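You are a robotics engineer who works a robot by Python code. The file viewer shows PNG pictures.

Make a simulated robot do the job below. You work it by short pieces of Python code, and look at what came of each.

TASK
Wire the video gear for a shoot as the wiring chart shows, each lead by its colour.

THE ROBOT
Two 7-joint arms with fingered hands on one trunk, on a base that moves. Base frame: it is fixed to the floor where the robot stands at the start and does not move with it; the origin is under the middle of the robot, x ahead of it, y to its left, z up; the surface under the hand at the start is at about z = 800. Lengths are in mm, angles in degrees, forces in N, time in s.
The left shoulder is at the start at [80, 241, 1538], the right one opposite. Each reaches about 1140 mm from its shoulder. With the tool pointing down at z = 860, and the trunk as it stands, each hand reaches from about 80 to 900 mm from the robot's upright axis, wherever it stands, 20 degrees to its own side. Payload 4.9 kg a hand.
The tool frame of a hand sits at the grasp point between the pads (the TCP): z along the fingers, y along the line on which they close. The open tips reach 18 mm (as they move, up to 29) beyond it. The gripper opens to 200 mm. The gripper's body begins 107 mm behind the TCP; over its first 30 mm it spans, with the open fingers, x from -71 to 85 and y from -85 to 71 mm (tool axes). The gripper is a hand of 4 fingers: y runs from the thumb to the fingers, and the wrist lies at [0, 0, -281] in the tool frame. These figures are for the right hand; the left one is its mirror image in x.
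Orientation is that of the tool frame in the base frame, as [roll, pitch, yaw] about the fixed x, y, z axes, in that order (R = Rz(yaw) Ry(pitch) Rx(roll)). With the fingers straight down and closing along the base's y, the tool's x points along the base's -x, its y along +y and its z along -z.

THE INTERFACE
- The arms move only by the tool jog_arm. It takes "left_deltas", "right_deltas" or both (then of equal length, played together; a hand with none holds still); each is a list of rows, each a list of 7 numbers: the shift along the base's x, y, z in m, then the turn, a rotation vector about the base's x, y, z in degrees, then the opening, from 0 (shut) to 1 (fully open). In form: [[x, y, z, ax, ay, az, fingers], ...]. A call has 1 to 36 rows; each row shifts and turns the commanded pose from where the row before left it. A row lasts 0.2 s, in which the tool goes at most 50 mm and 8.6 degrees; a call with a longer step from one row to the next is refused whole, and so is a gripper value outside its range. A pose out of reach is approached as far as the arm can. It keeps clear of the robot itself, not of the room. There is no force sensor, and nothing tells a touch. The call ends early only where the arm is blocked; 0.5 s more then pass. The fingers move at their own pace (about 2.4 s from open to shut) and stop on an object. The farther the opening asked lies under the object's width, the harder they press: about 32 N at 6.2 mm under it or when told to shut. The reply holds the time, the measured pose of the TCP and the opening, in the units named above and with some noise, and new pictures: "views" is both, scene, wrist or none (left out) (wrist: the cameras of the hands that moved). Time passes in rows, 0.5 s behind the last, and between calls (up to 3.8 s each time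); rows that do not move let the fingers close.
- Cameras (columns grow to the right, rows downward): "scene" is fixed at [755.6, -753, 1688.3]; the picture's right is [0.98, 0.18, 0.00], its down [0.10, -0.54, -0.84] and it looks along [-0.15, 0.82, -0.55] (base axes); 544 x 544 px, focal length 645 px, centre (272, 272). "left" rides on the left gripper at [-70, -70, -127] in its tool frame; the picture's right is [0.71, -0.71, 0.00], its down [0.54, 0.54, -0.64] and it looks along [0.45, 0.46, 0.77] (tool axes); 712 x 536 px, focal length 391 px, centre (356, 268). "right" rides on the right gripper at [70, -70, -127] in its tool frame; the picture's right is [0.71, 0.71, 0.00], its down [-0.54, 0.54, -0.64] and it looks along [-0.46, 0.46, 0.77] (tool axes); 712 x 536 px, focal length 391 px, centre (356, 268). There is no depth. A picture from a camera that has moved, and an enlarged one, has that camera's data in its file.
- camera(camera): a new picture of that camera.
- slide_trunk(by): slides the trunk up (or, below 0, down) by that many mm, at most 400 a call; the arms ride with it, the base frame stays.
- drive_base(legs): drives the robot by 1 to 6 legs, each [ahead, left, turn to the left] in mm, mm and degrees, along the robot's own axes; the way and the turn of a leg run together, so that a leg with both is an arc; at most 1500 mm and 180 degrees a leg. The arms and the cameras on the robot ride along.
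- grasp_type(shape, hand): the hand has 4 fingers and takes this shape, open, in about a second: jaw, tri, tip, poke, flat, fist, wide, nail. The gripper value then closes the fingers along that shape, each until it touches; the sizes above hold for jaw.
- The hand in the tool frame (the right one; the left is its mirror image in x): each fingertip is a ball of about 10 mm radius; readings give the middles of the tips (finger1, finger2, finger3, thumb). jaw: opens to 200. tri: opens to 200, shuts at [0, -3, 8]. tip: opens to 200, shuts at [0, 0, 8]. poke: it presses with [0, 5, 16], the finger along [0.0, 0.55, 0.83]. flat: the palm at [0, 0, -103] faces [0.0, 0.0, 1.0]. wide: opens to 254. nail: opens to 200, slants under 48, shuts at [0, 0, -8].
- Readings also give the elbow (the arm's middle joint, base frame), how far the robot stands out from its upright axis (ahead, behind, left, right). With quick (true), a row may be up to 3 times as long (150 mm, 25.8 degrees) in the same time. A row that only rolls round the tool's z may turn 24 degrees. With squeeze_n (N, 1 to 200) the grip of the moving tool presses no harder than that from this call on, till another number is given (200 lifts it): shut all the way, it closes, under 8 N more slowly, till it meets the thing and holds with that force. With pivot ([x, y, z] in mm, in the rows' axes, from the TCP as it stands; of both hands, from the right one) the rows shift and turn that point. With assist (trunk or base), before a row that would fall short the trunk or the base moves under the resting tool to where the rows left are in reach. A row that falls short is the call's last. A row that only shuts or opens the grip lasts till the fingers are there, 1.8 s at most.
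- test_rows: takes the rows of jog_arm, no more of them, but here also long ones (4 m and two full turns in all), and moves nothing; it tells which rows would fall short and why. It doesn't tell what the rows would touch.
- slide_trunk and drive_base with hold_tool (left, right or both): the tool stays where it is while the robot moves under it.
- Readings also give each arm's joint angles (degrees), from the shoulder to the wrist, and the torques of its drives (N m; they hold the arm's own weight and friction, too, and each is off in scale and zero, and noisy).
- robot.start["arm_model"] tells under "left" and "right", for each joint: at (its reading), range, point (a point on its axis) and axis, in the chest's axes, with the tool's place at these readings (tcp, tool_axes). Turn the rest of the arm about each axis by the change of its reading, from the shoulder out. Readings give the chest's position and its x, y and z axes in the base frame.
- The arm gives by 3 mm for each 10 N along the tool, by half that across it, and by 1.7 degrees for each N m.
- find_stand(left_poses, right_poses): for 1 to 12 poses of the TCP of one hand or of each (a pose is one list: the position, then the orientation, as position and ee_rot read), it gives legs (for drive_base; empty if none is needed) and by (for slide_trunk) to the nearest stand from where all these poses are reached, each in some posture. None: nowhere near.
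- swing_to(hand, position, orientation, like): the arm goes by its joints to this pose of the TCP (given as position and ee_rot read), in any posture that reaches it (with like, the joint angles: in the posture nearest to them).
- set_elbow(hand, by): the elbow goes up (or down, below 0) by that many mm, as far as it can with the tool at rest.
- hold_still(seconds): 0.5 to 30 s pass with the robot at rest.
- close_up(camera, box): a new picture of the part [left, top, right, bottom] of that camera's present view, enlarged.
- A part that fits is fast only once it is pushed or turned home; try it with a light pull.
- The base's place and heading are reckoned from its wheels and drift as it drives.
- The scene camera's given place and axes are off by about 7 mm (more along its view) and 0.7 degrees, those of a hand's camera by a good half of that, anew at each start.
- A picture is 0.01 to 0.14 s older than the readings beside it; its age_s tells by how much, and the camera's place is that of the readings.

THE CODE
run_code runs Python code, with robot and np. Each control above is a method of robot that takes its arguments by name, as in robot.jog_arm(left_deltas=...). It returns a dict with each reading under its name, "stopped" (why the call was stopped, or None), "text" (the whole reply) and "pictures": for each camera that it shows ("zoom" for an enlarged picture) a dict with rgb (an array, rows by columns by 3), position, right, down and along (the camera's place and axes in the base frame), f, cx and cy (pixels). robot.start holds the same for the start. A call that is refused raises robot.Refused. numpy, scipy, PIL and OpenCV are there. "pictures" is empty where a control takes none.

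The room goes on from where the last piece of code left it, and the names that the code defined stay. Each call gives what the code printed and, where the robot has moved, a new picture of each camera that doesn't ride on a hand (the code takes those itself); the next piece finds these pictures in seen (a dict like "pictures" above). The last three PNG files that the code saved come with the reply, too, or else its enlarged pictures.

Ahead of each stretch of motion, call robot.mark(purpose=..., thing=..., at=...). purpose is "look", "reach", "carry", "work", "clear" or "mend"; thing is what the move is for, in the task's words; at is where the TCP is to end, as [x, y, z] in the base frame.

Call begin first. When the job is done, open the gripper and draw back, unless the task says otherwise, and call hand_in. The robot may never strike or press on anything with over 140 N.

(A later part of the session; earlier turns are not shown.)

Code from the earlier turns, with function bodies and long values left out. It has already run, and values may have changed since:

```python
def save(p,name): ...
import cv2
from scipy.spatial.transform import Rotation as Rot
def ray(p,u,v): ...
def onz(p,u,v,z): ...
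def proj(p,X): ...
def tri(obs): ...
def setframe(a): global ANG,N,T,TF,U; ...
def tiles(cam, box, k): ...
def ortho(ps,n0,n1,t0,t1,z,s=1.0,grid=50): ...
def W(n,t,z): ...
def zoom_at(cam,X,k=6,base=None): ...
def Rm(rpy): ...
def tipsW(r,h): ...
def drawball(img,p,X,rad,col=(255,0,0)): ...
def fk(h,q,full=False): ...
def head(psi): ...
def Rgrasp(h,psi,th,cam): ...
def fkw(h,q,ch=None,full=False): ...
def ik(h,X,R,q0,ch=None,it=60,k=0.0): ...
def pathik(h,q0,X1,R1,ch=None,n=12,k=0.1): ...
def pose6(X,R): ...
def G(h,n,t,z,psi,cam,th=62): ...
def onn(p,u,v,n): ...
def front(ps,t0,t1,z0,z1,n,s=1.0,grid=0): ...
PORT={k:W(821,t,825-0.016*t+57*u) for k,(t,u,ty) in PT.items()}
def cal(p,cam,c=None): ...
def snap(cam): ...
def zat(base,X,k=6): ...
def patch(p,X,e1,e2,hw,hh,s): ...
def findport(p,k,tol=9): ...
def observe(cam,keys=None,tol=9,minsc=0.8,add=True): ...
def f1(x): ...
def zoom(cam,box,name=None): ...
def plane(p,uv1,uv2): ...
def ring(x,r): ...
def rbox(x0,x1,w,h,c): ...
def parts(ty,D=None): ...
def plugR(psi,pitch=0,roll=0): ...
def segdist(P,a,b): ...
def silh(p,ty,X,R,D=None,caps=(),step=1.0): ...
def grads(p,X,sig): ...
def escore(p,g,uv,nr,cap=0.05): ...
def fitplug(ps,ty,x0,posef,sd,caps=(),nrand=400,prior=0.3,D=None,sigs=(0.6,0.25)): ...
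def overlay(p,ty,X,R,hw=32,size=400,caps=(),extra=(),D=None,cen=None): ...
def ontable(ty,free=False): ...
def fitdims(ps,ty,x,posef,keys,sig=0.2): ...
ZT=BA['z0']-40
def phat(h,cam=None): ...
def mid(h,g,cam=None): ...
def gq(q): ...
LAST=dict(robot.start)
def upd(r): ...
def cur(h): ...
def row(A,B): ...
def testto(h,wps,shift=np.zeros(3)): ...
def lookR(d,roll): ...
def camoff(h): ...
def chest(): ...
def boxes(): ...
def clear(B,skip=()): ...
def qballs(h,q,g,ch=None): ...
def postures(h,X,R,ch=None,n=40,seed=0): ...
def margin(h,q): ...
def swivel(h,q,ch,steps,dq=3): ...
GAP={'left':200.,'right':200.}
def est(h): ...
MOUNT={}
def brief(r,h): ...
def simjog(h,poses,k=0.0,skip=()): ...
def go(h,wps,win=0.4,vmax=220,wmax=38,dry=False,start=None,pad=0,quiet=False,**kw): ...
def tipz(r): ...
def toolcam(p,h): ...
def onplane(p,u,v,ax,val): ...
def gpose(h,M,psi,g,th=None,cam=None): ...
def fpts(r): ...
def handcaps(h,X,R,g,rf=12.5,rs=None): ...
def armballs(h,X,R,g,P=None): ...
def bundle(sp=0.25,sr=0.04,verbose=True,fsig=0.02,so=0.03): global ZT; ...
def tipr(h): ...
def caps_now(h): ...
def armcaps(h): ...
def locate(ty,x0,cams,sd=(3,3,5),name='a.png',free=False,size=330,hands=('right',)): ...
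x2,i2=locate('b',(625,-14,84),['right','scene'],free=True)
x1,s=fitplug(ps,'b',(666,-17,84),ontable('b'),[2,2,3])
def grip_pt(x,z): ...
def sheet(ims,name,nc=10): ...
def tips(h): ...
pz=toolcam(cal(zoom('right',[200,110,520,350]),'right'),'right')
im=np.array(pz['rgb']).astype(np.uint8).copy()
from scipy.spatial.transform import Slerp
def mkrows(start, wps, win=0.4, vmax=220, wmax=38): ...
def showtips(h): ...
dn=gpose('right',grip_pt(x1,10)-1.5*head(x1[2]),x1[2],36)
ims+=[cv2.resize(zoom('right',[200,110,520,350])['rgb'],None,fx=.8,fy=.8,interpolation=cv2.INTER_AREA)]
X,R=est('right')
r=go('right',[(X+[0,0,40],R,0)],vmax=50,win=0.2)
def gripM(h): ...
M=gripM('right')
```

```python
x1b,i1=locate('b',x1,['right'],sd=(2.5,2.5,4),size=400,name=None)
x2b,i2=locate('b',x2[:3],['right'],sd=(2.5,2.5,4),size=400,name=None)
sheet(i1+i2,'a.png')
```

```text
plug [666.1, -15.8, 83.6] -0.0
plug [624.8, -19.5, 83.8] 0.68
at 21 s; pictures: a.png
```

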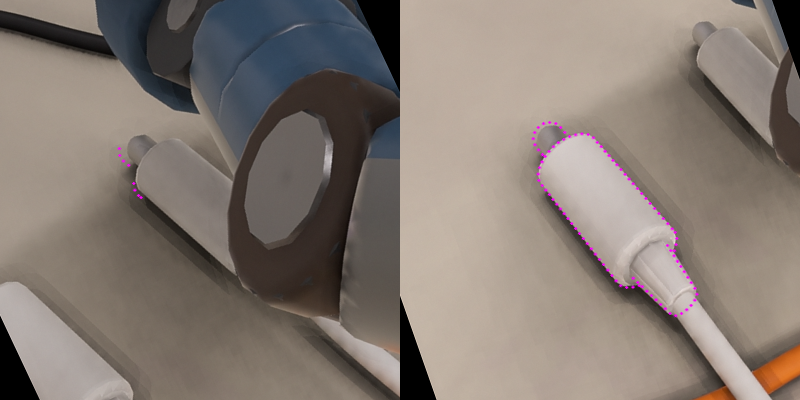

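```python
b=toolcam(snap('right'),'right');pz=toolcam(cal(zoom('right',[200,110,520,350]),'right'),'right')
print('thumb',[f1(onplane(pz,u/.8,v/.8,0,12)) for u,v in [(138,222),(264,202)]],'f1',[f1(onplane(pz,u/.8,v/.8,1,-12)) for u,v in [(492,222),(370,175)]],
      'f3',[f1(onplane(pz,u/.8,v/.8,1,-12)) for u,v in [(170,332)]],'f2',[f1(onplane(pz,u/.8,v/.8,0,12)) for u,v in [(408,318)]])
def fpts(r):
    return [(r,8),(np.interp(r,[9,31,110],[29,47,105]),np.interp(r,[9,31,110],[-8,-12,-14])),(np.interp(r,[9,31,110],[52,65,92]),np.interp(r,[9,31,110],[-43,-47,-54])),(57,-112)]
def caps_now(h,rf=11.5): X,R=est(h);return handcaps(h,X,R,0,rf,tipr(h))
x1b,i1=locate('b',(668,-15,84),['right'],sd=(2,2,4),size=400,name=None)
im=np.array(b['rgb']).astype(np.uint8).copy();bw=snap('right')
for a_,b_,r_ in caps_now('right'):
    if (b_-bw['position'])@bw['along']>40: drawball(im,bw,b_,r_)
    drawball(im,bw,a_,r_)
sheet(i1+[im[60:460]],'a.png')
```

```text
thumb [[12.0, -48.4, -49.8], [12.0, -23.7, -18.3]] f1 [[47.8, -12.0, -50.0], [29.5, -12.0, -15.4]] f3 [[-32.4, -12.0, -13.3]] f2 [[12.0, 21.1, -17.8]]
plug [667.1, -15.9, 79.8] 0.68
at 21 s; pictures: a.png
```

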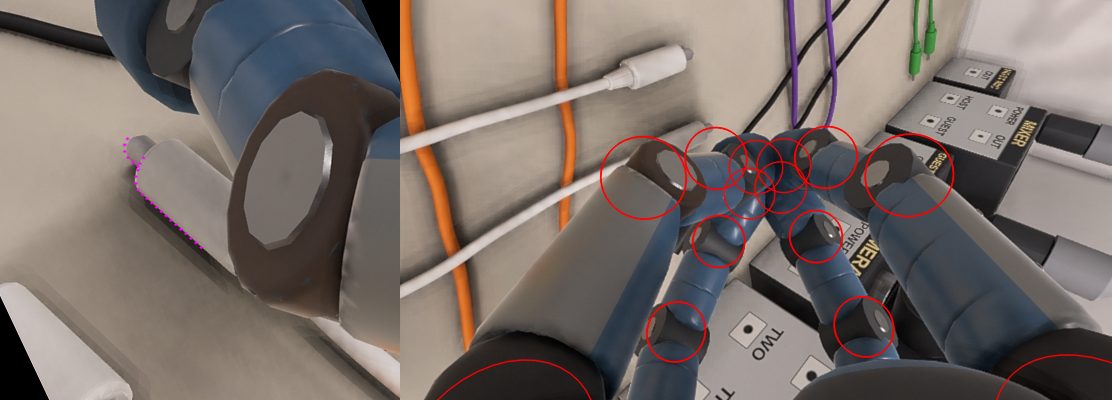

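```python
def fpts(r):
    return [(r,8),(np.interp(r,[9,31,110],[26.6,47,105]),np.interp(r,[9,31,110],[-16,-13,-16])),(np.interp(r,[9,31,110],[48,65,92]),np.interp(r,[9,31,110],[-50,-47,-54])),(55,-112)]
GX=24;TH=52
X1,R1,_=gpose('right',grip_pt(x1b,10),x1b[2],20)
robot.mark(purpose='mend',thing='white lead',at=f1(X1))
r=go('right',[(X1+[0,0,24],R1,31,40),(X1,R1,31,35)],win=0.2);showtips('right')
ims=[cv2.resize(zoom('right',[200,110,520,350])['rgb'],None,fx=.8,fy=.8,interpolation=cv2.INTER_AREA)]
r=upd(robot.jog_arm(right_deltas=[[0,0,0,0,0,0,0]],squeeze_n=5));GAP['right']=0.;brief(r,'right');showtips('right')
ims+=[cv2.resize(zoom('right',[200,110,520,350])['rgb'],None,fx=.8,fy=.8,interpolation=cv2.INTER_AREA)]
sheet(ims,'a.png')
```

```text
right t 22.6 stop None gap 30.6 q [  5.  33. -72.  78.  76. -59. -18.] elb [ 258. -443. 1042.] tq [0.05, 23.11, 5.16, 13.19, 0.38, 0.42, 0.08]
  err [3.1, -1.1, 1.1] [-0.2  0.1 -0. ]
  tips [[25.1, 0.4, 8.1], [0.5, 24.8, 8.8], [-23.0, 1.1, 7.3], [-0.5, -24.2, 6.8]] 
  in table frame [[652.5, -17.7, 36.4], [686.7, -23.4, 35.8], [682.7, -44.8, 10.5], [649.1, -40.4, 9.3]]
right t 23.6 stop None gap 12.1 q [  5.  33. -72.  78.  76. -59. -18.] elb [ 258. -443. 1042.] tq [0.32, 24.09, 6.32, 15.78, 1.87, 0.53, 0.0]
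  tips [[17.3, 0.1, 9.3], [-0.3, 17.4, 9.2], [-18.5, 0.9, 9.4], [0.0, -18.5, 9.3]] 
  in table frame [[657.0, -18.7, 30.3], [681.3, -23.2, 30.2], [679.9, -38.2, 10.8], [653.4, -34.0, 10.4]]
at 24 s; pictures: scene, a.png
```

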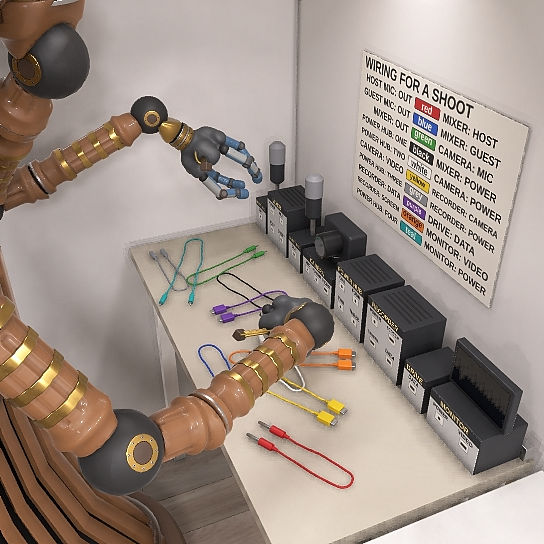

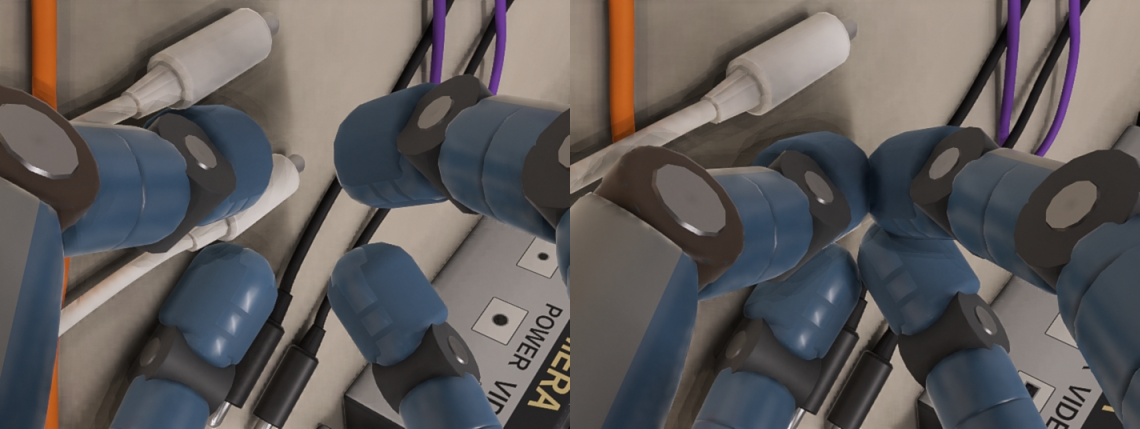

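```python
def tipsnow(h):
    r=robot.test_rows(**{h+'_deltas':[[0,0,0,0,0,0,GAP[h]/200]]})
    return np.array([v for k,v in r.items() if 'fingertips' in k][0])
tp=tipsnow('right');print(tp@TF-[0,0,ZT]);X,R=est('right');print((tp-X)@R)
sheet([zoom('right',[260,150,438,284])['rgb'],snap('right')['rgb']],'a.png')
```

```text
[[658.8 -23.2  26.5]
 [673.9 -29.5  25.5]
 [680.8 -38.9  12.5]
 [657.2 -33.   14.5]]
[[ 11.8  -2.    8.3]
 [ -1.5   7.1   6.1]
 [-18.3   2.4   7.8]
 [  0.8 -12.9   8. ]]
at 24 s; pictures: scene, a.png
```

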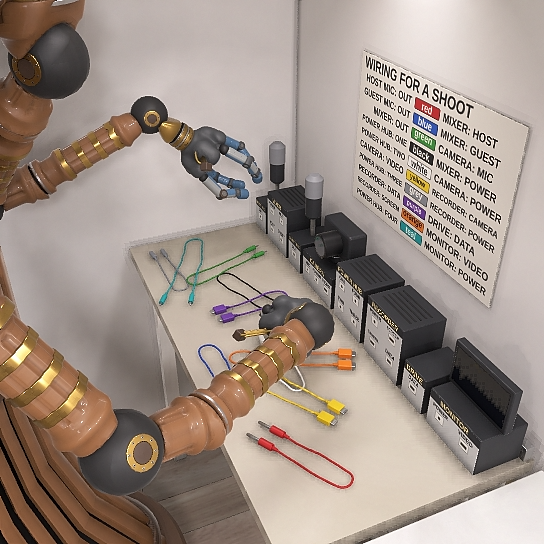

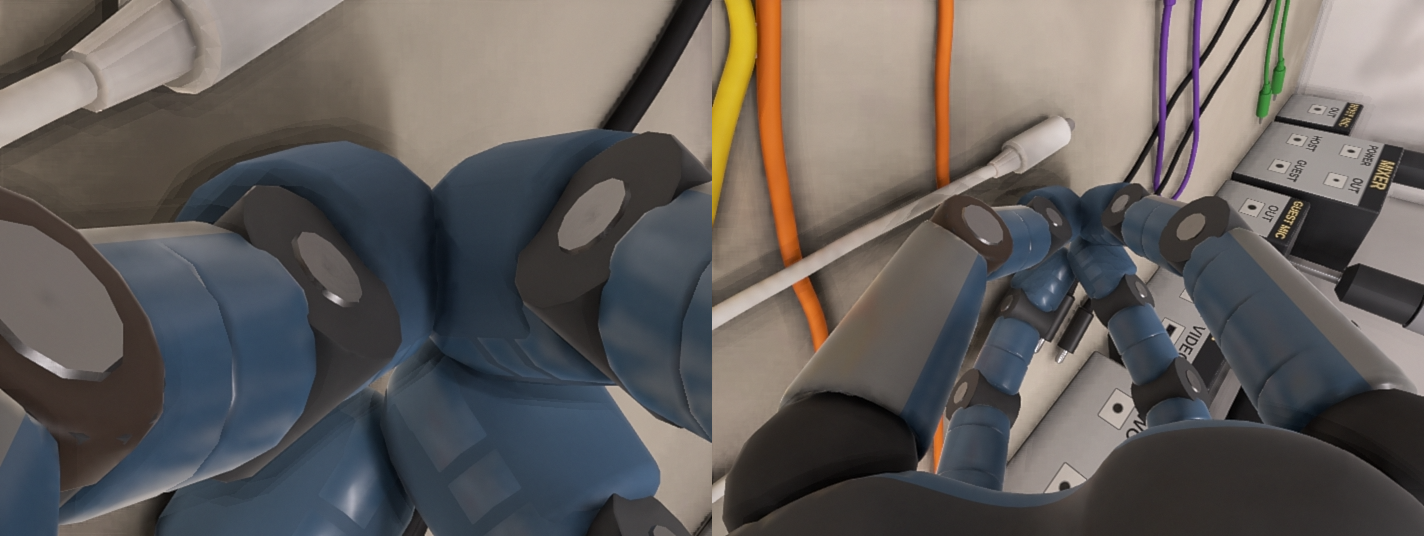

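```python
robot.mark(purpose='carry',thing='white lead',at=f1(est('right')[0]+[0,0,12]))
r=upd(robot.jog_arm(right_deltas=[[0,0,0.004,0,0,0,0],[0,0,0.008,0,0,0,0]]));brief(r,'right');showtips('right')
tp=tipsnow('right');X,R=est('right');print((tp-X)@R)
sheet([zoom('right',[200,110,520,350])['rgb']],'a.png')
```

```text
right t 25.2 stop None gap 0.9 q [  6.  34. -73.  80.  76. -59. -16.] elb [ 259. -448. 1042.] tq [-0.08, 25.1, 7.01, 16.32, 2.1, 0.59, -0.01]
  tips [[10.6, 0.1, 9.2], [-2.4, 6.6, 8.1], [-19.3, 2.3, 8.5], [0.0, -11.7, 8.6]] 
  in table frame [[661.9, -24.9, 39.0], [674.9, -31.0, 36.1], [682.0, -41.4, 24.0], [659.3, -34.9, 27.0]]
[[ 13.2  -2.1  10.4]
 [  0.1   6.    9.1]
 [-16.9   2.4   9.9]
 [  2.1 -12.9  10. ]]
at 25 s; pictures: scene, a.png
```

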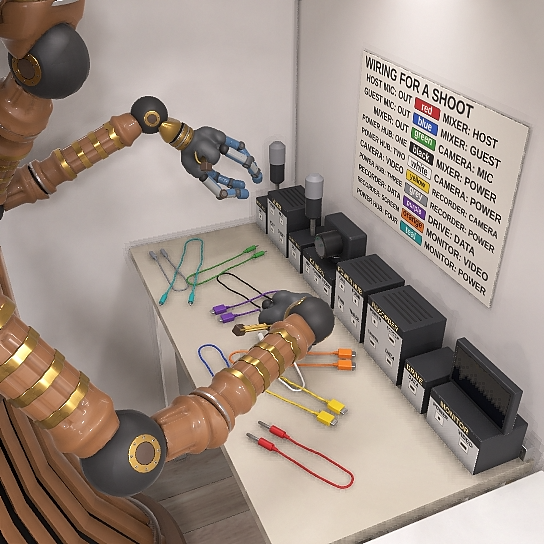

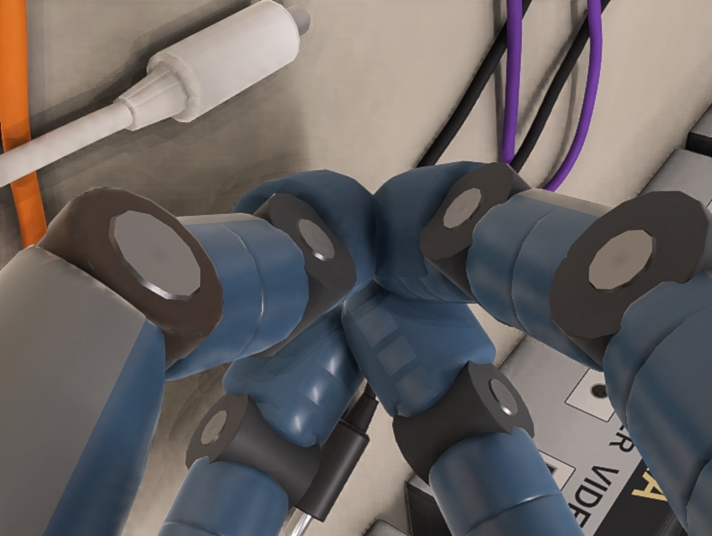

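```python
robot.mark(purpose='carry',thing='white lead',at=f1(est('right')[0]+[0,0,30]))
r=upd(robot.jog_arm(right_deltas=[[0,0,0.008,0,0,0,0],[0,0,0.012,0,0,0,0],[0,0,0.010,0,0,0,0]]));brief(r,'right');showtips('right')
sheet([snap('right')['rgb'],zat(snap('scene'),gripM('right'),4)['rgb']],'a.png')
```

```text
right t 26.4 stop None gap 0.9 q [  7.  35. -73.  84.  75. -61. -13.] elb [ 264. -455. 1047.] tq [0.85, 24.65, 7.23, 16.51, 2.07, 0.7, 0.01]
  tips [[10.6, 0.1, 9.2], [-2.4, 6.6, 8.1], [-19.3, 2.3, 8.5], [0.0, -11.7, 8.6]] 
  in table frame [[660.1, -21.3, 70.0], [673.0, -27.3, 67.1], [680.2, -37.6, 55.0], [657.4, -31.2, 57.9]]
at 27 s; pictures: scene, a.png
```

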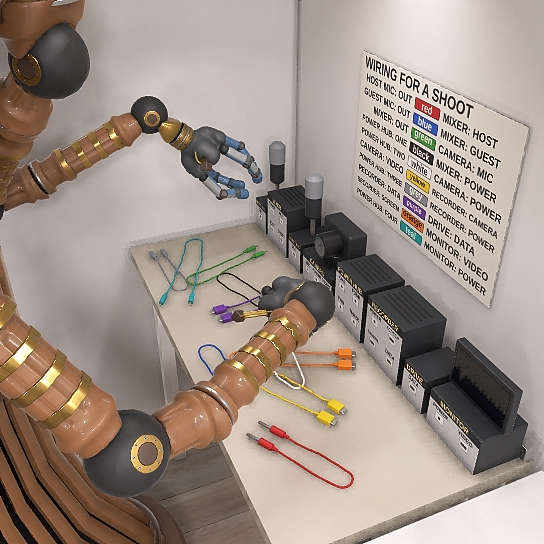

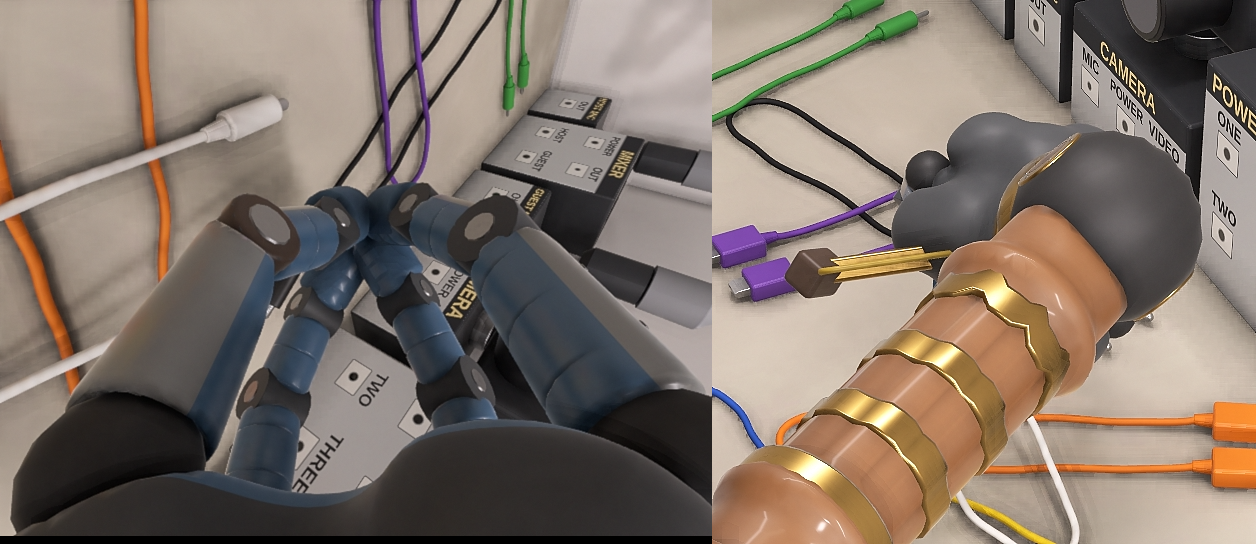

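```python
Xp,Rp=ontable('b')(x1b);HOLD=(R1.T@(Xp-X1),R1.T@Rp)
def hand_for(Xp,Rp,hold=None):
    o,Rr=hold or HOLD;R=Rp@Rr.T;return Xp-R@o,R
def plug_now(h,hold=None):
    o,Rr=hold or HOLD;X,R=est(h);return X+R@o,R@Rr
Xt,Rt=hand_for(PORT['hub2']-N*40,plugR(0,8))
X,R=est('right')
wp=[(Xt-N*35+U*15,Rt,0),(Xt,Rt,0,70)]
go('right',wp,dry=True)
robot.mark(purpose='carry',thing='white lead to POWER HUB: TWO',at=f1(Xt))
r=go('right',wp);showtips('right')
Xp,Rp=plug_now('right')
ps=[zat(snap('scene'),Xp),zat(snap('right'),Xp,2)]
sheet([overlay(p,'b',Xp,Rp,size=500,hw=45) for p in ps]+[snap('right')['rgb'][:500]],'a.png')
```

```text
16 rows (array([-19.,  19., -59.,  86., -31., -56., 102.]), 0, (36, 'finger', 'table'), array([ 201., -317.,  993.])) ['every row is in reach']
right t 30.2 stop None gap 0.0 q [-18.  18. -60.  87. -31. -56. 103.] elb [ 198. -320.  992.] tq [0.72, 21.37, 3.57, 19.66, -1.65, 0.87, 0.0]
  err [-0.7, -0.4, -2.6] [ 0.1 -0.1 -0.1]
  tips [[11.0, 0.3, 8.6], [-2.4, 6.6, 8.1], [-15.0, -1.4, 8.4], [-0.9, -10.2, 8.6]] 
  in table frame [[760.1, -29.3, 56.9], [757.1, -43.2, 52.8], [750.1, -46.4, 40.0], [752.2, -30.2, 43.2]]
at 30 s; pictures: scene, a.png
```

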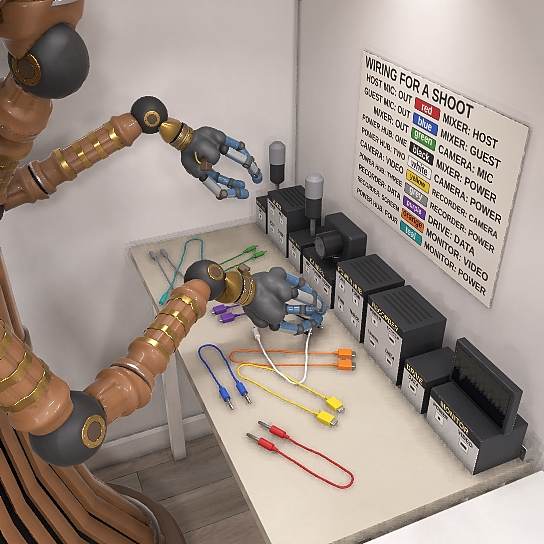

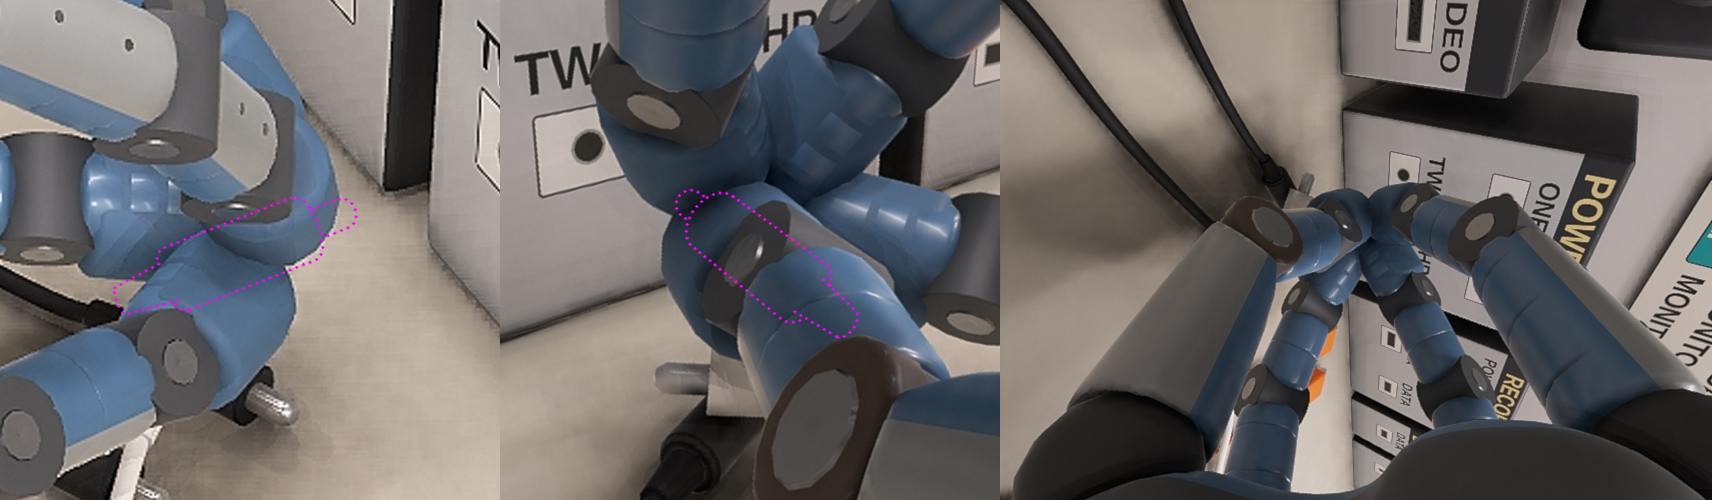

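```python
X,R=est('right')
Xu=X-N*95+U*130
robot.mark(purpose='mend',thing='white lead',at=f1(Xu))
r=go('right',[(Xu,R,60)],vmax=180)
r=upd(robot.grasp_type(shape='tri',hand='right'));GAP['right']=200.;brief(r,'right');showtips('right')
sc=snap('scene')
sheet([snap('right')['rgb'],zat(sc,W(720,-60,820),3)['rgb'],zat(sc,est('right')[0]-N*40+U*30,2.5)['rgb']],'a.png')
```

```text
right t 32.7 stop None gap 59.9 q [-13.  10. -62. 113. -31. -72.  87.] elb [ 136. -311.  971.] tq [0.89, 14.72, 1.72, 19.01, -1.48, 1.08, -0.01]
  err [0.7, 0.1, 0.6] [-0.1 -0.  -0. ]
right t 33.6 stop None gap 189.1 q [-13.  10. -62. 113. -31. -72.  87.] elb [ 136. -311.  971.] tq [0.47, 14.34, 1.91, 19.12, -1.49, 1.03, 0.05]
  tips [[108.8, -0.5, 8.6], [0.2, 107.6, 8.9], [-109.3, -0.3, 7.4], [0.1, -108.6, 8.0]] 
  in table frame [[700.0, 40.4, 247.2], [699.9, -112.9, 246.5], [621.9, -113.7, 114.0], [623.0, 40.2, 114.6]]
at 34 s; pictures: scene, a.png
```

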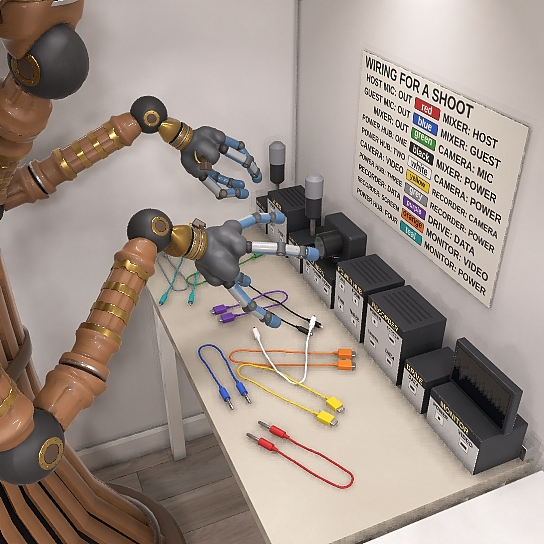

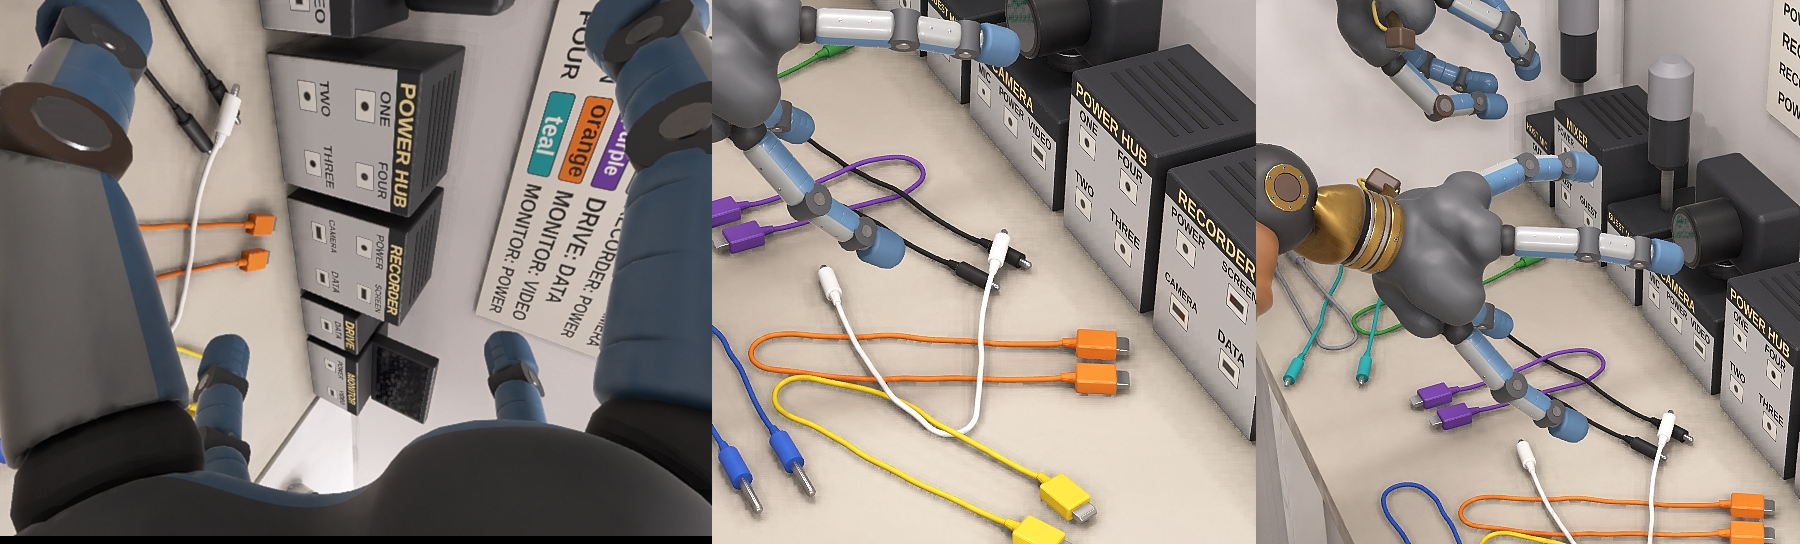

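```python
res,ims=observe('right',minsc=0.9);print({k:f1(v[1:]) for k,v in res.items()})
res,ims=observe('scene',minsc=0.9);v=bundle()
sc=snap('scene');rc=snap('right')
def free5(x): return W(x[0],x[1],ZT+x[2]),plugR(x[3],x[4])
ps=[zat(sc,W(745,-30,815)),zat(rc,W(745,-30,815),3)]
i1=ortho(ps[:1],690,790,-90,20,ZT+15,4,10);i2=ortho(ps[1:],690,790,-90,20,ZT+15,4,10)
p3=zat(sc,W(620,-30,805));i3=ortho([p3],570,670,-90,20,ZT+6,4,10)
sheet([i1,i2,i3],'a.png')
```

```text
{'mon_video': [0.2, 0.5], 'mon_power': [0.4, 0.6], 'drive': [0.7, 0.7], 'rec_data': [0.8, 0.8], 'rec_cam': [0.8, 0.9], 'rec_screen': [0.7, 0.8], 'rec_power': [0.8, 0.8], 'hub3': [0.9, 1.0], 'hub2': [0.8, 1.1], 'hub4': [0.8, 0.9], 'hub1': [0.7, 0.9]}
rms 0.021 max 0.06 {'ang': 33.36, 'n0': 814.06, 'z0': 839.44, 'dz': 55.0} sd [0.04 0.24 0.34 0.02] 0.47209035807920796 drive [-2.3   0.44 -0.09]
scene [-3.36 -1.07 -5.81  0.21  0.16  0.28 -0.  ] sd [0.74 0.54 0.62 0.02 0.03 0.02]
left [ 2.52  2.41 -4.78  0.21  0.06 -0.16 -0.  ] sd [0.35 0.47 0.34 0.05 0.05 0.04]
right [-5.65  2.67 -5.37  0.14 -0.06  0.54  0.01] sd [0.31 0.25 0.31 0.03 0.03 0.03]
view noise [0.19 0.15 0.18 0.03 0.03 0.05]
at 34 s; pictures: a.png
```

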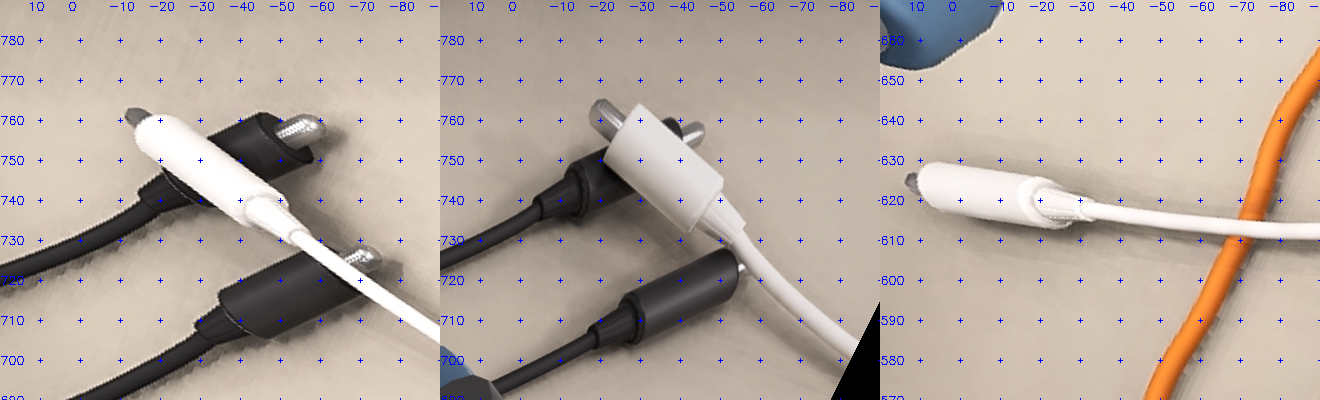

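```python
CAMS={'left':'T','right':'T'}
x2,i2=locate('b',(623.5,5,84),['scene'],sd=(2,2,3),name=None)
robot.mark(purpose='mend',thing='white lead',at=f1(gpose('right',grip_pt(x2,55),x2[2],20)[0]))
X1,R1,_=gpose('right',grip_pt(x2,10),x2[2],20)
X,R=est('right')
Rh=Slerp([0,1],Rot.from_matrix([R,R1]))(0.6).as_matrix()
wp=[(X1+U*135,Rh,34),(X1+U*45,R1,34)]
r=upd(robot.grasp_type(shape='jaw',hand='right'))
go('right',wp,dry=True)
r=go('right',wp,wmax=42);showtips('right')
x2b,i3=locate('b',x2,['right'],sd=(1.5,1.5,2),size=400,name=None)
sheet(i2+i3+[snap('right')['rgb'][:400]],'a.png')
```

```text
plug [623.2, 4.2, 81.4] 0.64
12 rows (array([ -6.,  19., -45.,  89.,  59., -77.,  72.]), 0, (40, 'finger', 'table'), array([ 194., -360.,  994.])) ['every row is in reach']
right t 37.5 stop None gap 41.3 q [ -6.  18. -44.  90.  58. -78.  72.] elb [ 193. -360.  989.] tq [0.11, 21.72, 3.12, 18.95, 2.05, 0.63, 0.08]
  err [1.8, -1.8, -0.1] [-0.1 -0.1  0.1]
  tips [[24.5, -0.4, 6.8], [0.4, 23.9, 7.3], [-25.0, 0.1, 7.1], [0.2, -31.2, 7.2]] 
  in table frame [[641.0, -5.4, 80.7], [638.1, -26.0, 53.5], [603.6, -21.6, 52.6], [602.9, 3.5, 84.0]]
plug [622.6, 3.6, 80.8] 0.7
at 38 s; pictures: scene, a.png
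```

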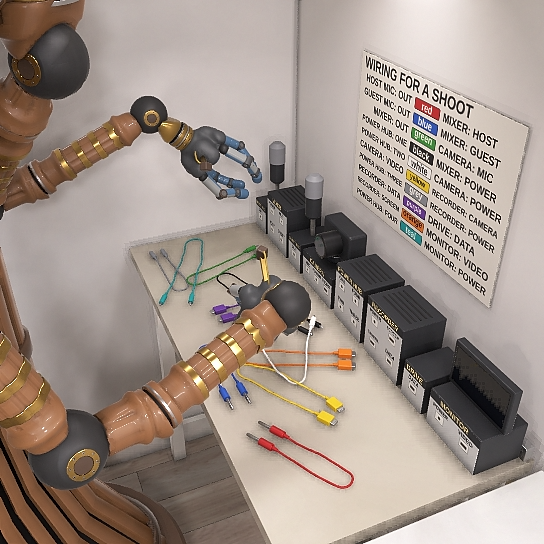

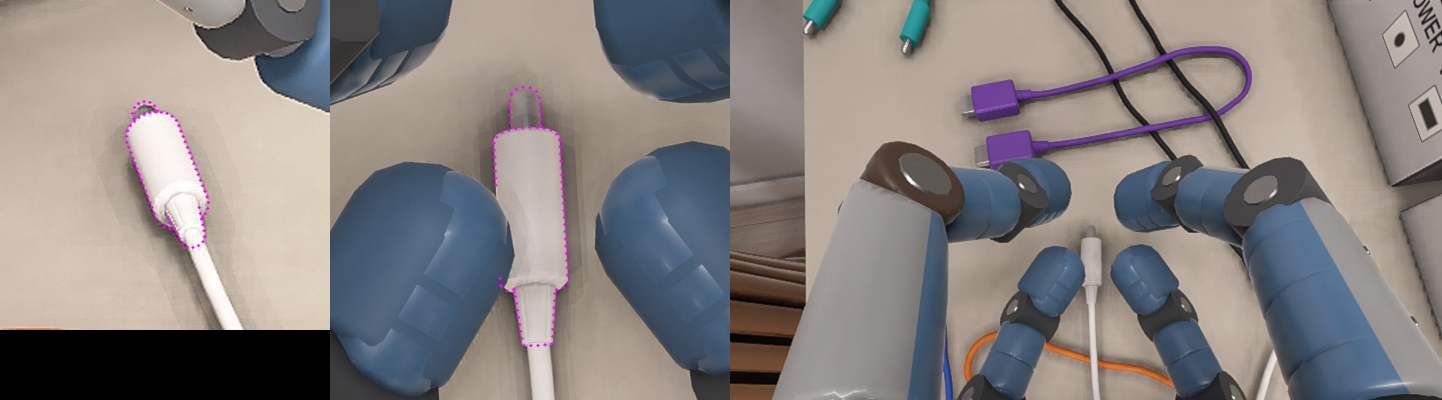

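```python
def tipstool(h):
    X,R=est(h);t=(tipsnow(h)-X)@R;return t
print(tipstool('right'))
X1,R1,_=gpose('right',grip_pt(x2b,10),x2b[2],19)
robot.mark(purpose='reach',thing='white lead',at=f1(X1))
r=go('right',[(X1,R1,34,60)],win=0.3);showtips('right')
ims=[cv2.resize(zoom('right',[200,110,520,350])['rgb'],None,fx=.8,fy=.8,interpolation=cv2.INTER_AREA)]
r=upd(robot.jog_arm(right_deltas=[[0,0,0,0,0,0,0]],squeeze_n=12));GAP['right']=0.;brief(r,'right');showtips('right')
ims+=[cv2.resize(zoom('right',[200,110,520,350])['rgb'],None,fx=.8,fy=.8,interpolation=cv2.INTER_AREA)]
print(tipstool('right'));print(tipsnow('right')@TF-[0,0,ZT])
sheet(ims,'a.png')
```

```text
[[ 23.   -1.8   5.3]
 [ -0.3  21.    5.9]
 [-23.3  -1.5   5.4]
 [ -0.1 -32.    6.7]]
right t 39.3 stop None gap 33.0 q [ -7.  17. -44.  86.  58. -75.  69.] elb [ 189. -357.  990.] tq [-1.03, 18.37, 0.85, 14.19, 0.54, 0.23, 0.0]
  err [1.0, -1.0, 3.9] [-0.2  0.3  0.2]
  tips [[27.2, -0.5, 8.3], [2.1, 25.3, 7.1], [-24.9, -2.3, 8.3], [0.0, -26.4, 8.1]] 
  in table frame [[641.7, -3.5, 39.9], [638.4, -26.5, 12.4], [600.5, -19.2, 12.1], [604.5, 1.7, 39.5]]
right t 41.0 stop None gap 0.1 q [ -7.  16. -44.  86.  59. -74.  68.] elb [ 186. -356.  984.] tq [0.12, 19.11, 2.23, 17.33, 1.79, 0.24, 0.0]
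  tips [[11.7, 0.6, 13.8], [1.1, 10.7, 13.6], [-19.0, -3.7, 9.0], [0.6, -8.8, 12.6]] 
  in table frame [[629.3, -3.3, 24.0], [627.5, -12.2, 12.6], [602.4, -14.4, 12.4], [614.7, -2.6, 23.9]]
[[ 11.    0.5  13.7]
 [  1.8  10.3  12.8]
 [-15.6  -5.    7.7]
 [  0.1  -6.7  10.5]]
[[629.6  -3.9  23.6]
 [627.7 -12.2  13.6]
 [604.2 -13.5  15.6]
 [616.3  -5.9  22.6]]
at 42 s; pictures: scene, a.png
```

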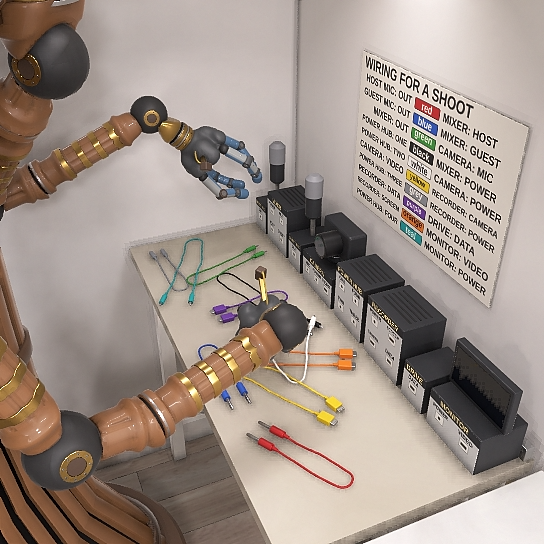

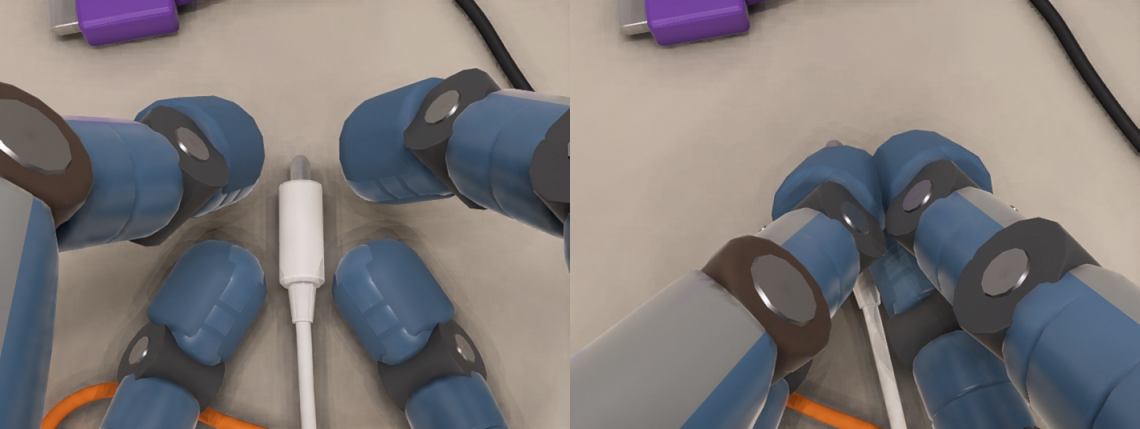

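```python
def est(h):
    p=robot.camera(camera=h)['pictures'][h];s=1 if h=='right' else -1
    Rc=Rot.from_matrix(np.stack([p['right'],p['down'],p['along']],1)).as_matrix();R=Rc@MOUNT[h].T
    return np.array(p['position'])-R@np.array([s*69.7,-69.7,-126.8]),R
def fz(k=0.7): return cv2.resize(zoom('right',[200,110,520,350])['rgb'],None,fx=k,fy=k,interpolation=cv2.INTER_AREA)
ims=[fz()]
X,R=est('right');print(f1((X-X1)@TF),np.round(Rot.from_matrix(R@R1.T).as_rotvec(degrees=True)@TF,2))
robot.mark(purpose='mend',thing='white lead',at=f1(X+[0,0,5]))
r=upd(robot.jog_arm(right_deltas=[[0,0,0.005,0,0,0,32/200]],squeeze_n=200));GAP['right']=32.;brief(r,'right');showtips('right')
x2c,i3=locate('b',x2b,['right'],sd=(3,3,8),size=375,name=None)
sheet(ims+[fz()]+i3,'a.png')
```

```text
[-0.9, 1.0, -0.4] [0.2 0.2 0.2]
right t 42.9 stop None gap 12.8 q [ -7.  16. -44.  86.  58. -75.  68.] elb [ 184. -353.  985.] tq [0.18, 21.67, 2.9, 18.89, 2.35, 0.48, 0.03]
  tips [[13.7, -0.5, 6.5], [0.2, 18.6, 10.0], [-19.5, -1.3, 6.6], [0.3, -18.2, 9.7]] 
  in table frame [[630.5, -9.6, 35.2], [632.5, -21.5, 14.8], [604.5, -19.6, 17.2], [609.5, -1.8, 35.7]]
plug [618.2, 7.4, 86.9] 0.71
at 43 s; pictures: scene, a.png
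```

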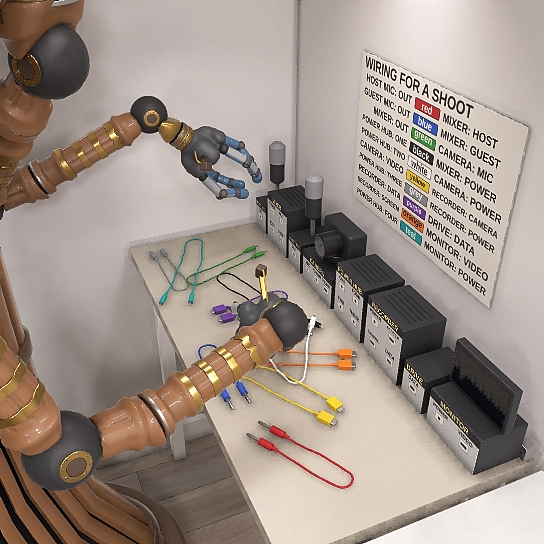

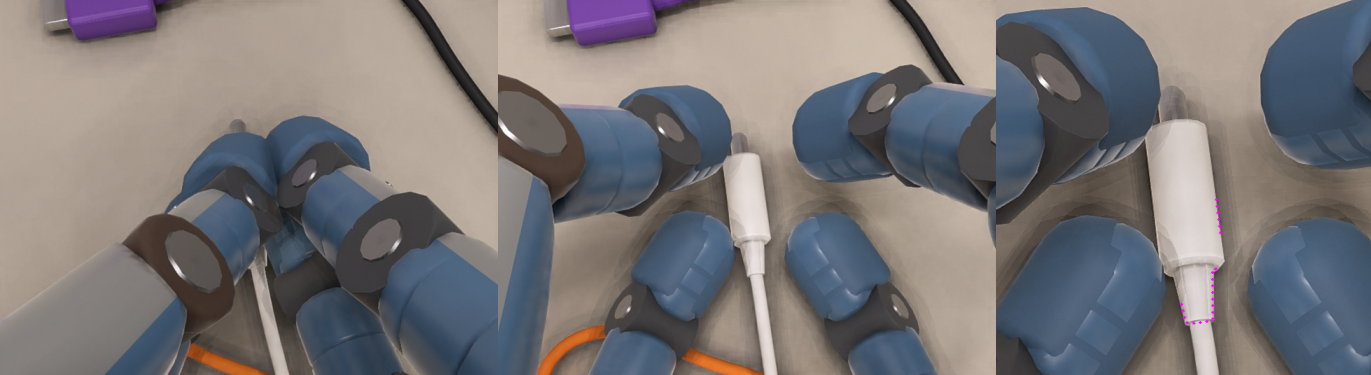

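```python
def caps_now(h,rf=11.5,r=None):
    X,R=est(h)
    if r is None:
        t=tipsnow(h);rx=np.linalg.norm(t[0]-t[2])/2;ry=np.linalg.norm(t[1]-t[3])/2;rs=[rx,ry,rx,ry]
    else: rs=[r]*4
    return handcaps(h,X,R,0,rf,rs)
print(tipstool('right'))
x2c,i3=locate('b',x2c,['right'],sd=(2,2,5),size=375,name=None)
X1,R1,_=gpose('right',grip_pt(x2c,10.3),x2c[2],17)
robot.mark(purpose='reach',thing='white lead',at=f1(X1))
r=go('right',[(X1+U*2.5,R1,32,30)],win=0.2);showtips('right');ims=[fz()]
r=upd(robot.jog_arm(right_deltas=[[0,0,-0.0025,0,0,0,13/200],[0,0,0,0,0,0,13/200]]));GAP['right']=13.;brief(r,'right');showtips('right')
ims+=[fz()];print(tipstool('right'),f1((est('right')[0]-X1)@TF))
sheet(i3+ims,'a.png')
```

```text
[[ 25.1  -2.    9.5]
 [  0.6  22.7   8.8]
 [-24.6  -3.4   8.2]
 [ -0.4 -28.4  10.6]]
plug [618.0, 7.3, 87.4] 0.74
right t 44.0 stop None gap 30.6 q [ -8.  20. -45.  82.  62. -77.  64.] elb [ 206. -360.  997.] tq [-0.24, 19.76, 2.04, 13.97, 0.78, 0.28, -0.08]
  err [-0.4, 1.5, 2.0] [-0.1  0.2 -0.5]
  tips [[25.2, -0.1, 7.6], [-0.8, 24.3, 7.6], [-24.9, -0.9, 7.9], [-0.2, -24.9, 8.0]] 
  in table frame [[635.2, 2.5, 39.3], [632.8, -19.4, 11.3], [598.0, -16.7, 11.9], [599.8, 4.5, 38.9]]
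right t 44.8 stop None gap 13.5 q [ -8.  20. -45.  82.  62. -77.  64.] elb [ 207. -358.  998.] tq [0.16, 21.9, 2.75, 16.93, 1.91, 0.63, -0.06]
  tips [[17.6, 0.0, 8.2], [0.8, 17.1, 9.6], [-16.6, -2.3, 7.3], [-0.3, -15.9, 8.0]] 
  in table frame [[630.0, -0.9, 28.3], [629.5, -14.6, 8.5], [603.4, -14.2, 11.1], [606.1, -0.7, 27.3]]
[[ 17.1  -3.    7.7]
 [  1.6  14.4   8.7]
 [-15.2  -4.1   8.7]
 [  1.6 -18.6   7.8]] [-0.3, 0.6, -1.4]
at 45 s; pictures: scene, a.png
```

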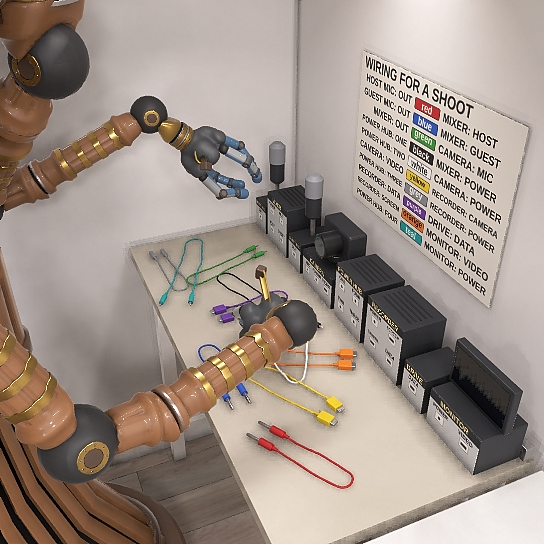

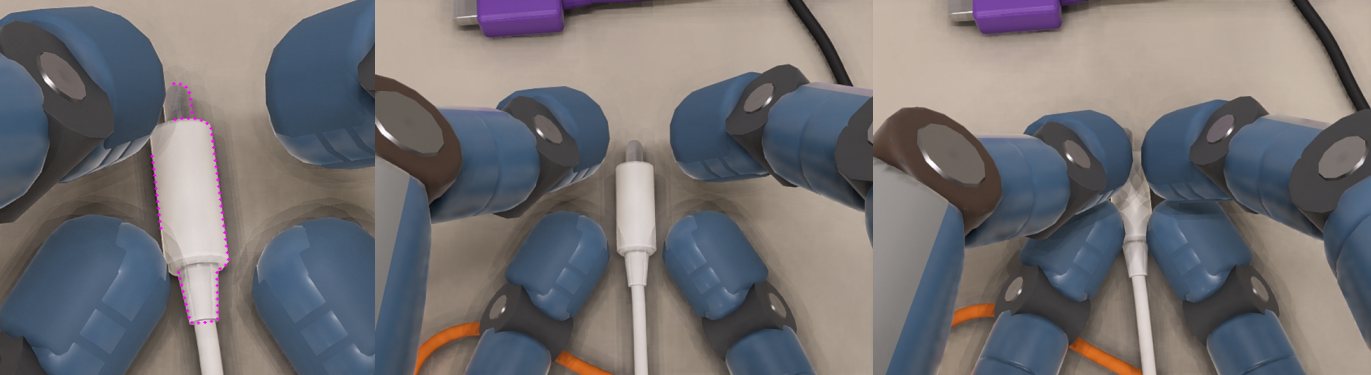

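```python
robot.mark(purpose='carry',thing='white lead to POWER HUB: TWO',at=f1(est('right')[0]+[0,0,35]))
g=13/200
r=upd(robot.jog_arm(right_deltas=[[0,0,0.005,0,0,0,g],[0,0,0.008,0,0,0,g],[0,0,0.011,0,0,0,g],[0,0,0.011,0,0,0,g]]));brief(r,'right');showtips('right')
sheet([zoom('right',[260,120,450,320])['rgb'],snap('right')['rgb']],'a.png')
```

```text
right t 46.5 stop None gap 11.7 q [ -8.  20. -44.  86.  62. -80.  68.] elb [ 208. -360.  997.] tq [0.07, 23.73, 3.47, 18.29, 2.4, 0.61, -0.02]
  tips [[16.0, -0.1, 8.3], [-0.1, 14.7, 7.3], [-14.3, 1.0, 6.7], [-0.3, -15.9, 8.0]] 
  in table frame [[627.9, -0.4, 62.9], [626.2, -14.5, 46.3], [606.4, -14.1, 46.4], [605.2, 0.4, 62.8]]
at 47 s; pictures: scene, a.png
```

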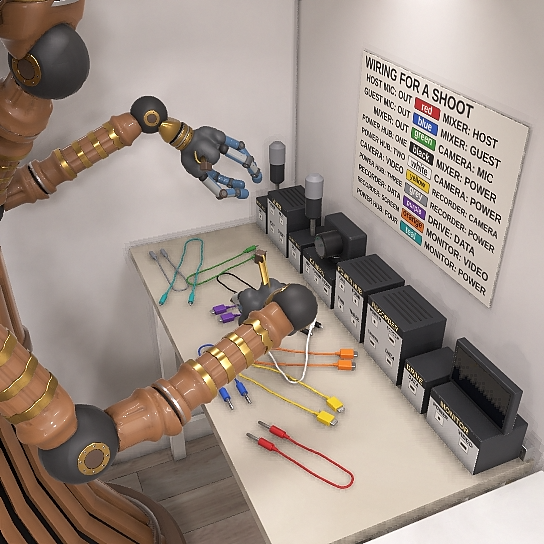

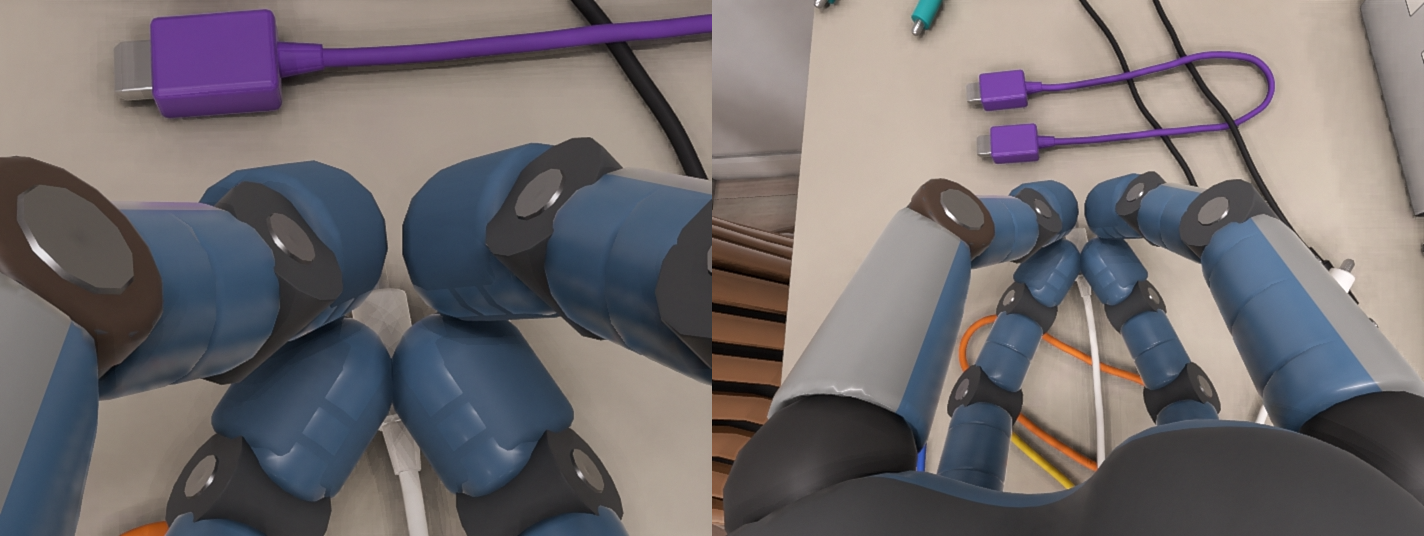

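```python
TH=46;GX=23
X1,R1,_=gpose('right',grip_pt(x2c,8.5),x2c[2],15)
robot.mark(purpose='mend',thing='white lead',at=f1(X1))
r=go('right',[(X1+U*18,R1,29,50)],win=0.3)
x2d,i3=locate('b',x2c,['right'],sd=(2,2,5),size=375,name=None)
X1,R1,_=gpose('right',grip_pt(x2d,8.5),x2d[2],15)
r=go('right',[(X1+U*3,R1,29,35)],win=0.2);showtips('right');ims=[fz()]
g=6/200
r=upd(robot.jog_arm(right_deltas=[[0,0,-0.002,0,0,0,g],[0,0,-0.001,0,0,0,g],[0,0,0,0,0,0,g]]));GAP['right']=6.;brief(r,'right');showtips('right')
ims+=[fz()];print(tipstool('right'),f1((est('right')[0]-X1)@TF))
sheet(i3+ims,'a.png')
```

```text
right t 48.0 stop None gap 27.5 q [-10.  21. -46.  86.  57. -80.  70.] elb [ 219. -363. 1001.] tq [1.07, 23.56, 3.49, 18.5, 1.97, 0.61, -0.01]
  err [1.5, 1.5, 0.5] [ 0.1 -0.2  0.2]
plug [616.1, 12.2, 95.5] 0.72
right t 49.2 stop None gap 27.6 q [-12.  26. -46.  79.  62. -82.  62.] elb [ 246. -361. 1017.] tq [0.27, 26.11, 3.77, 15.97, 1.34, 0.39, 0.02]
  err [-1.0, -3.0, 1.1] [-0.   0.1 -0.2]
  tips [[24.1, 0.2, 8.2], [0.0, 22.9, 8.3], [-22.9, -1.0, 8.1], [-0.1, -24.0, 7.5]] 
  in table frame [[632.5, 8.4, 33.5], [633.6, -14.5, 9.6], [600.6, -17.3, 10.3], [598.4, 4.7, 34.0]]
right t 50.5 stop None gap 14.3 q [-12.  25. -46.  78.  62. -82.  62.] elb [ 248. -360. 1016.] tq [0.3, 25.89, 4.08, 18.12, 2.23, 0.46, 0.02]
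  tips [[6.8, 0.7, 2.8], [4.2, 12.7, 5.6], [-11.0, -2.9, 4.5], [0.6, -9.6, 4.6]] 
  in table frame [[621.7, -5.3, 23.9], [628.8, -9.8, 14.5], [607.1, -12.5, 15.5], [609.8, -3.1, 24.7]]
[[  7.3  -0.6   3.1]
 [  5.3  12.3   6.6]
 [ -8.9  -5.    6. ]
 [  1.6 -11.7   5.6]] [-1.1, -2.9, -0.2]
at 52 s; pictures: scene, a.png
```

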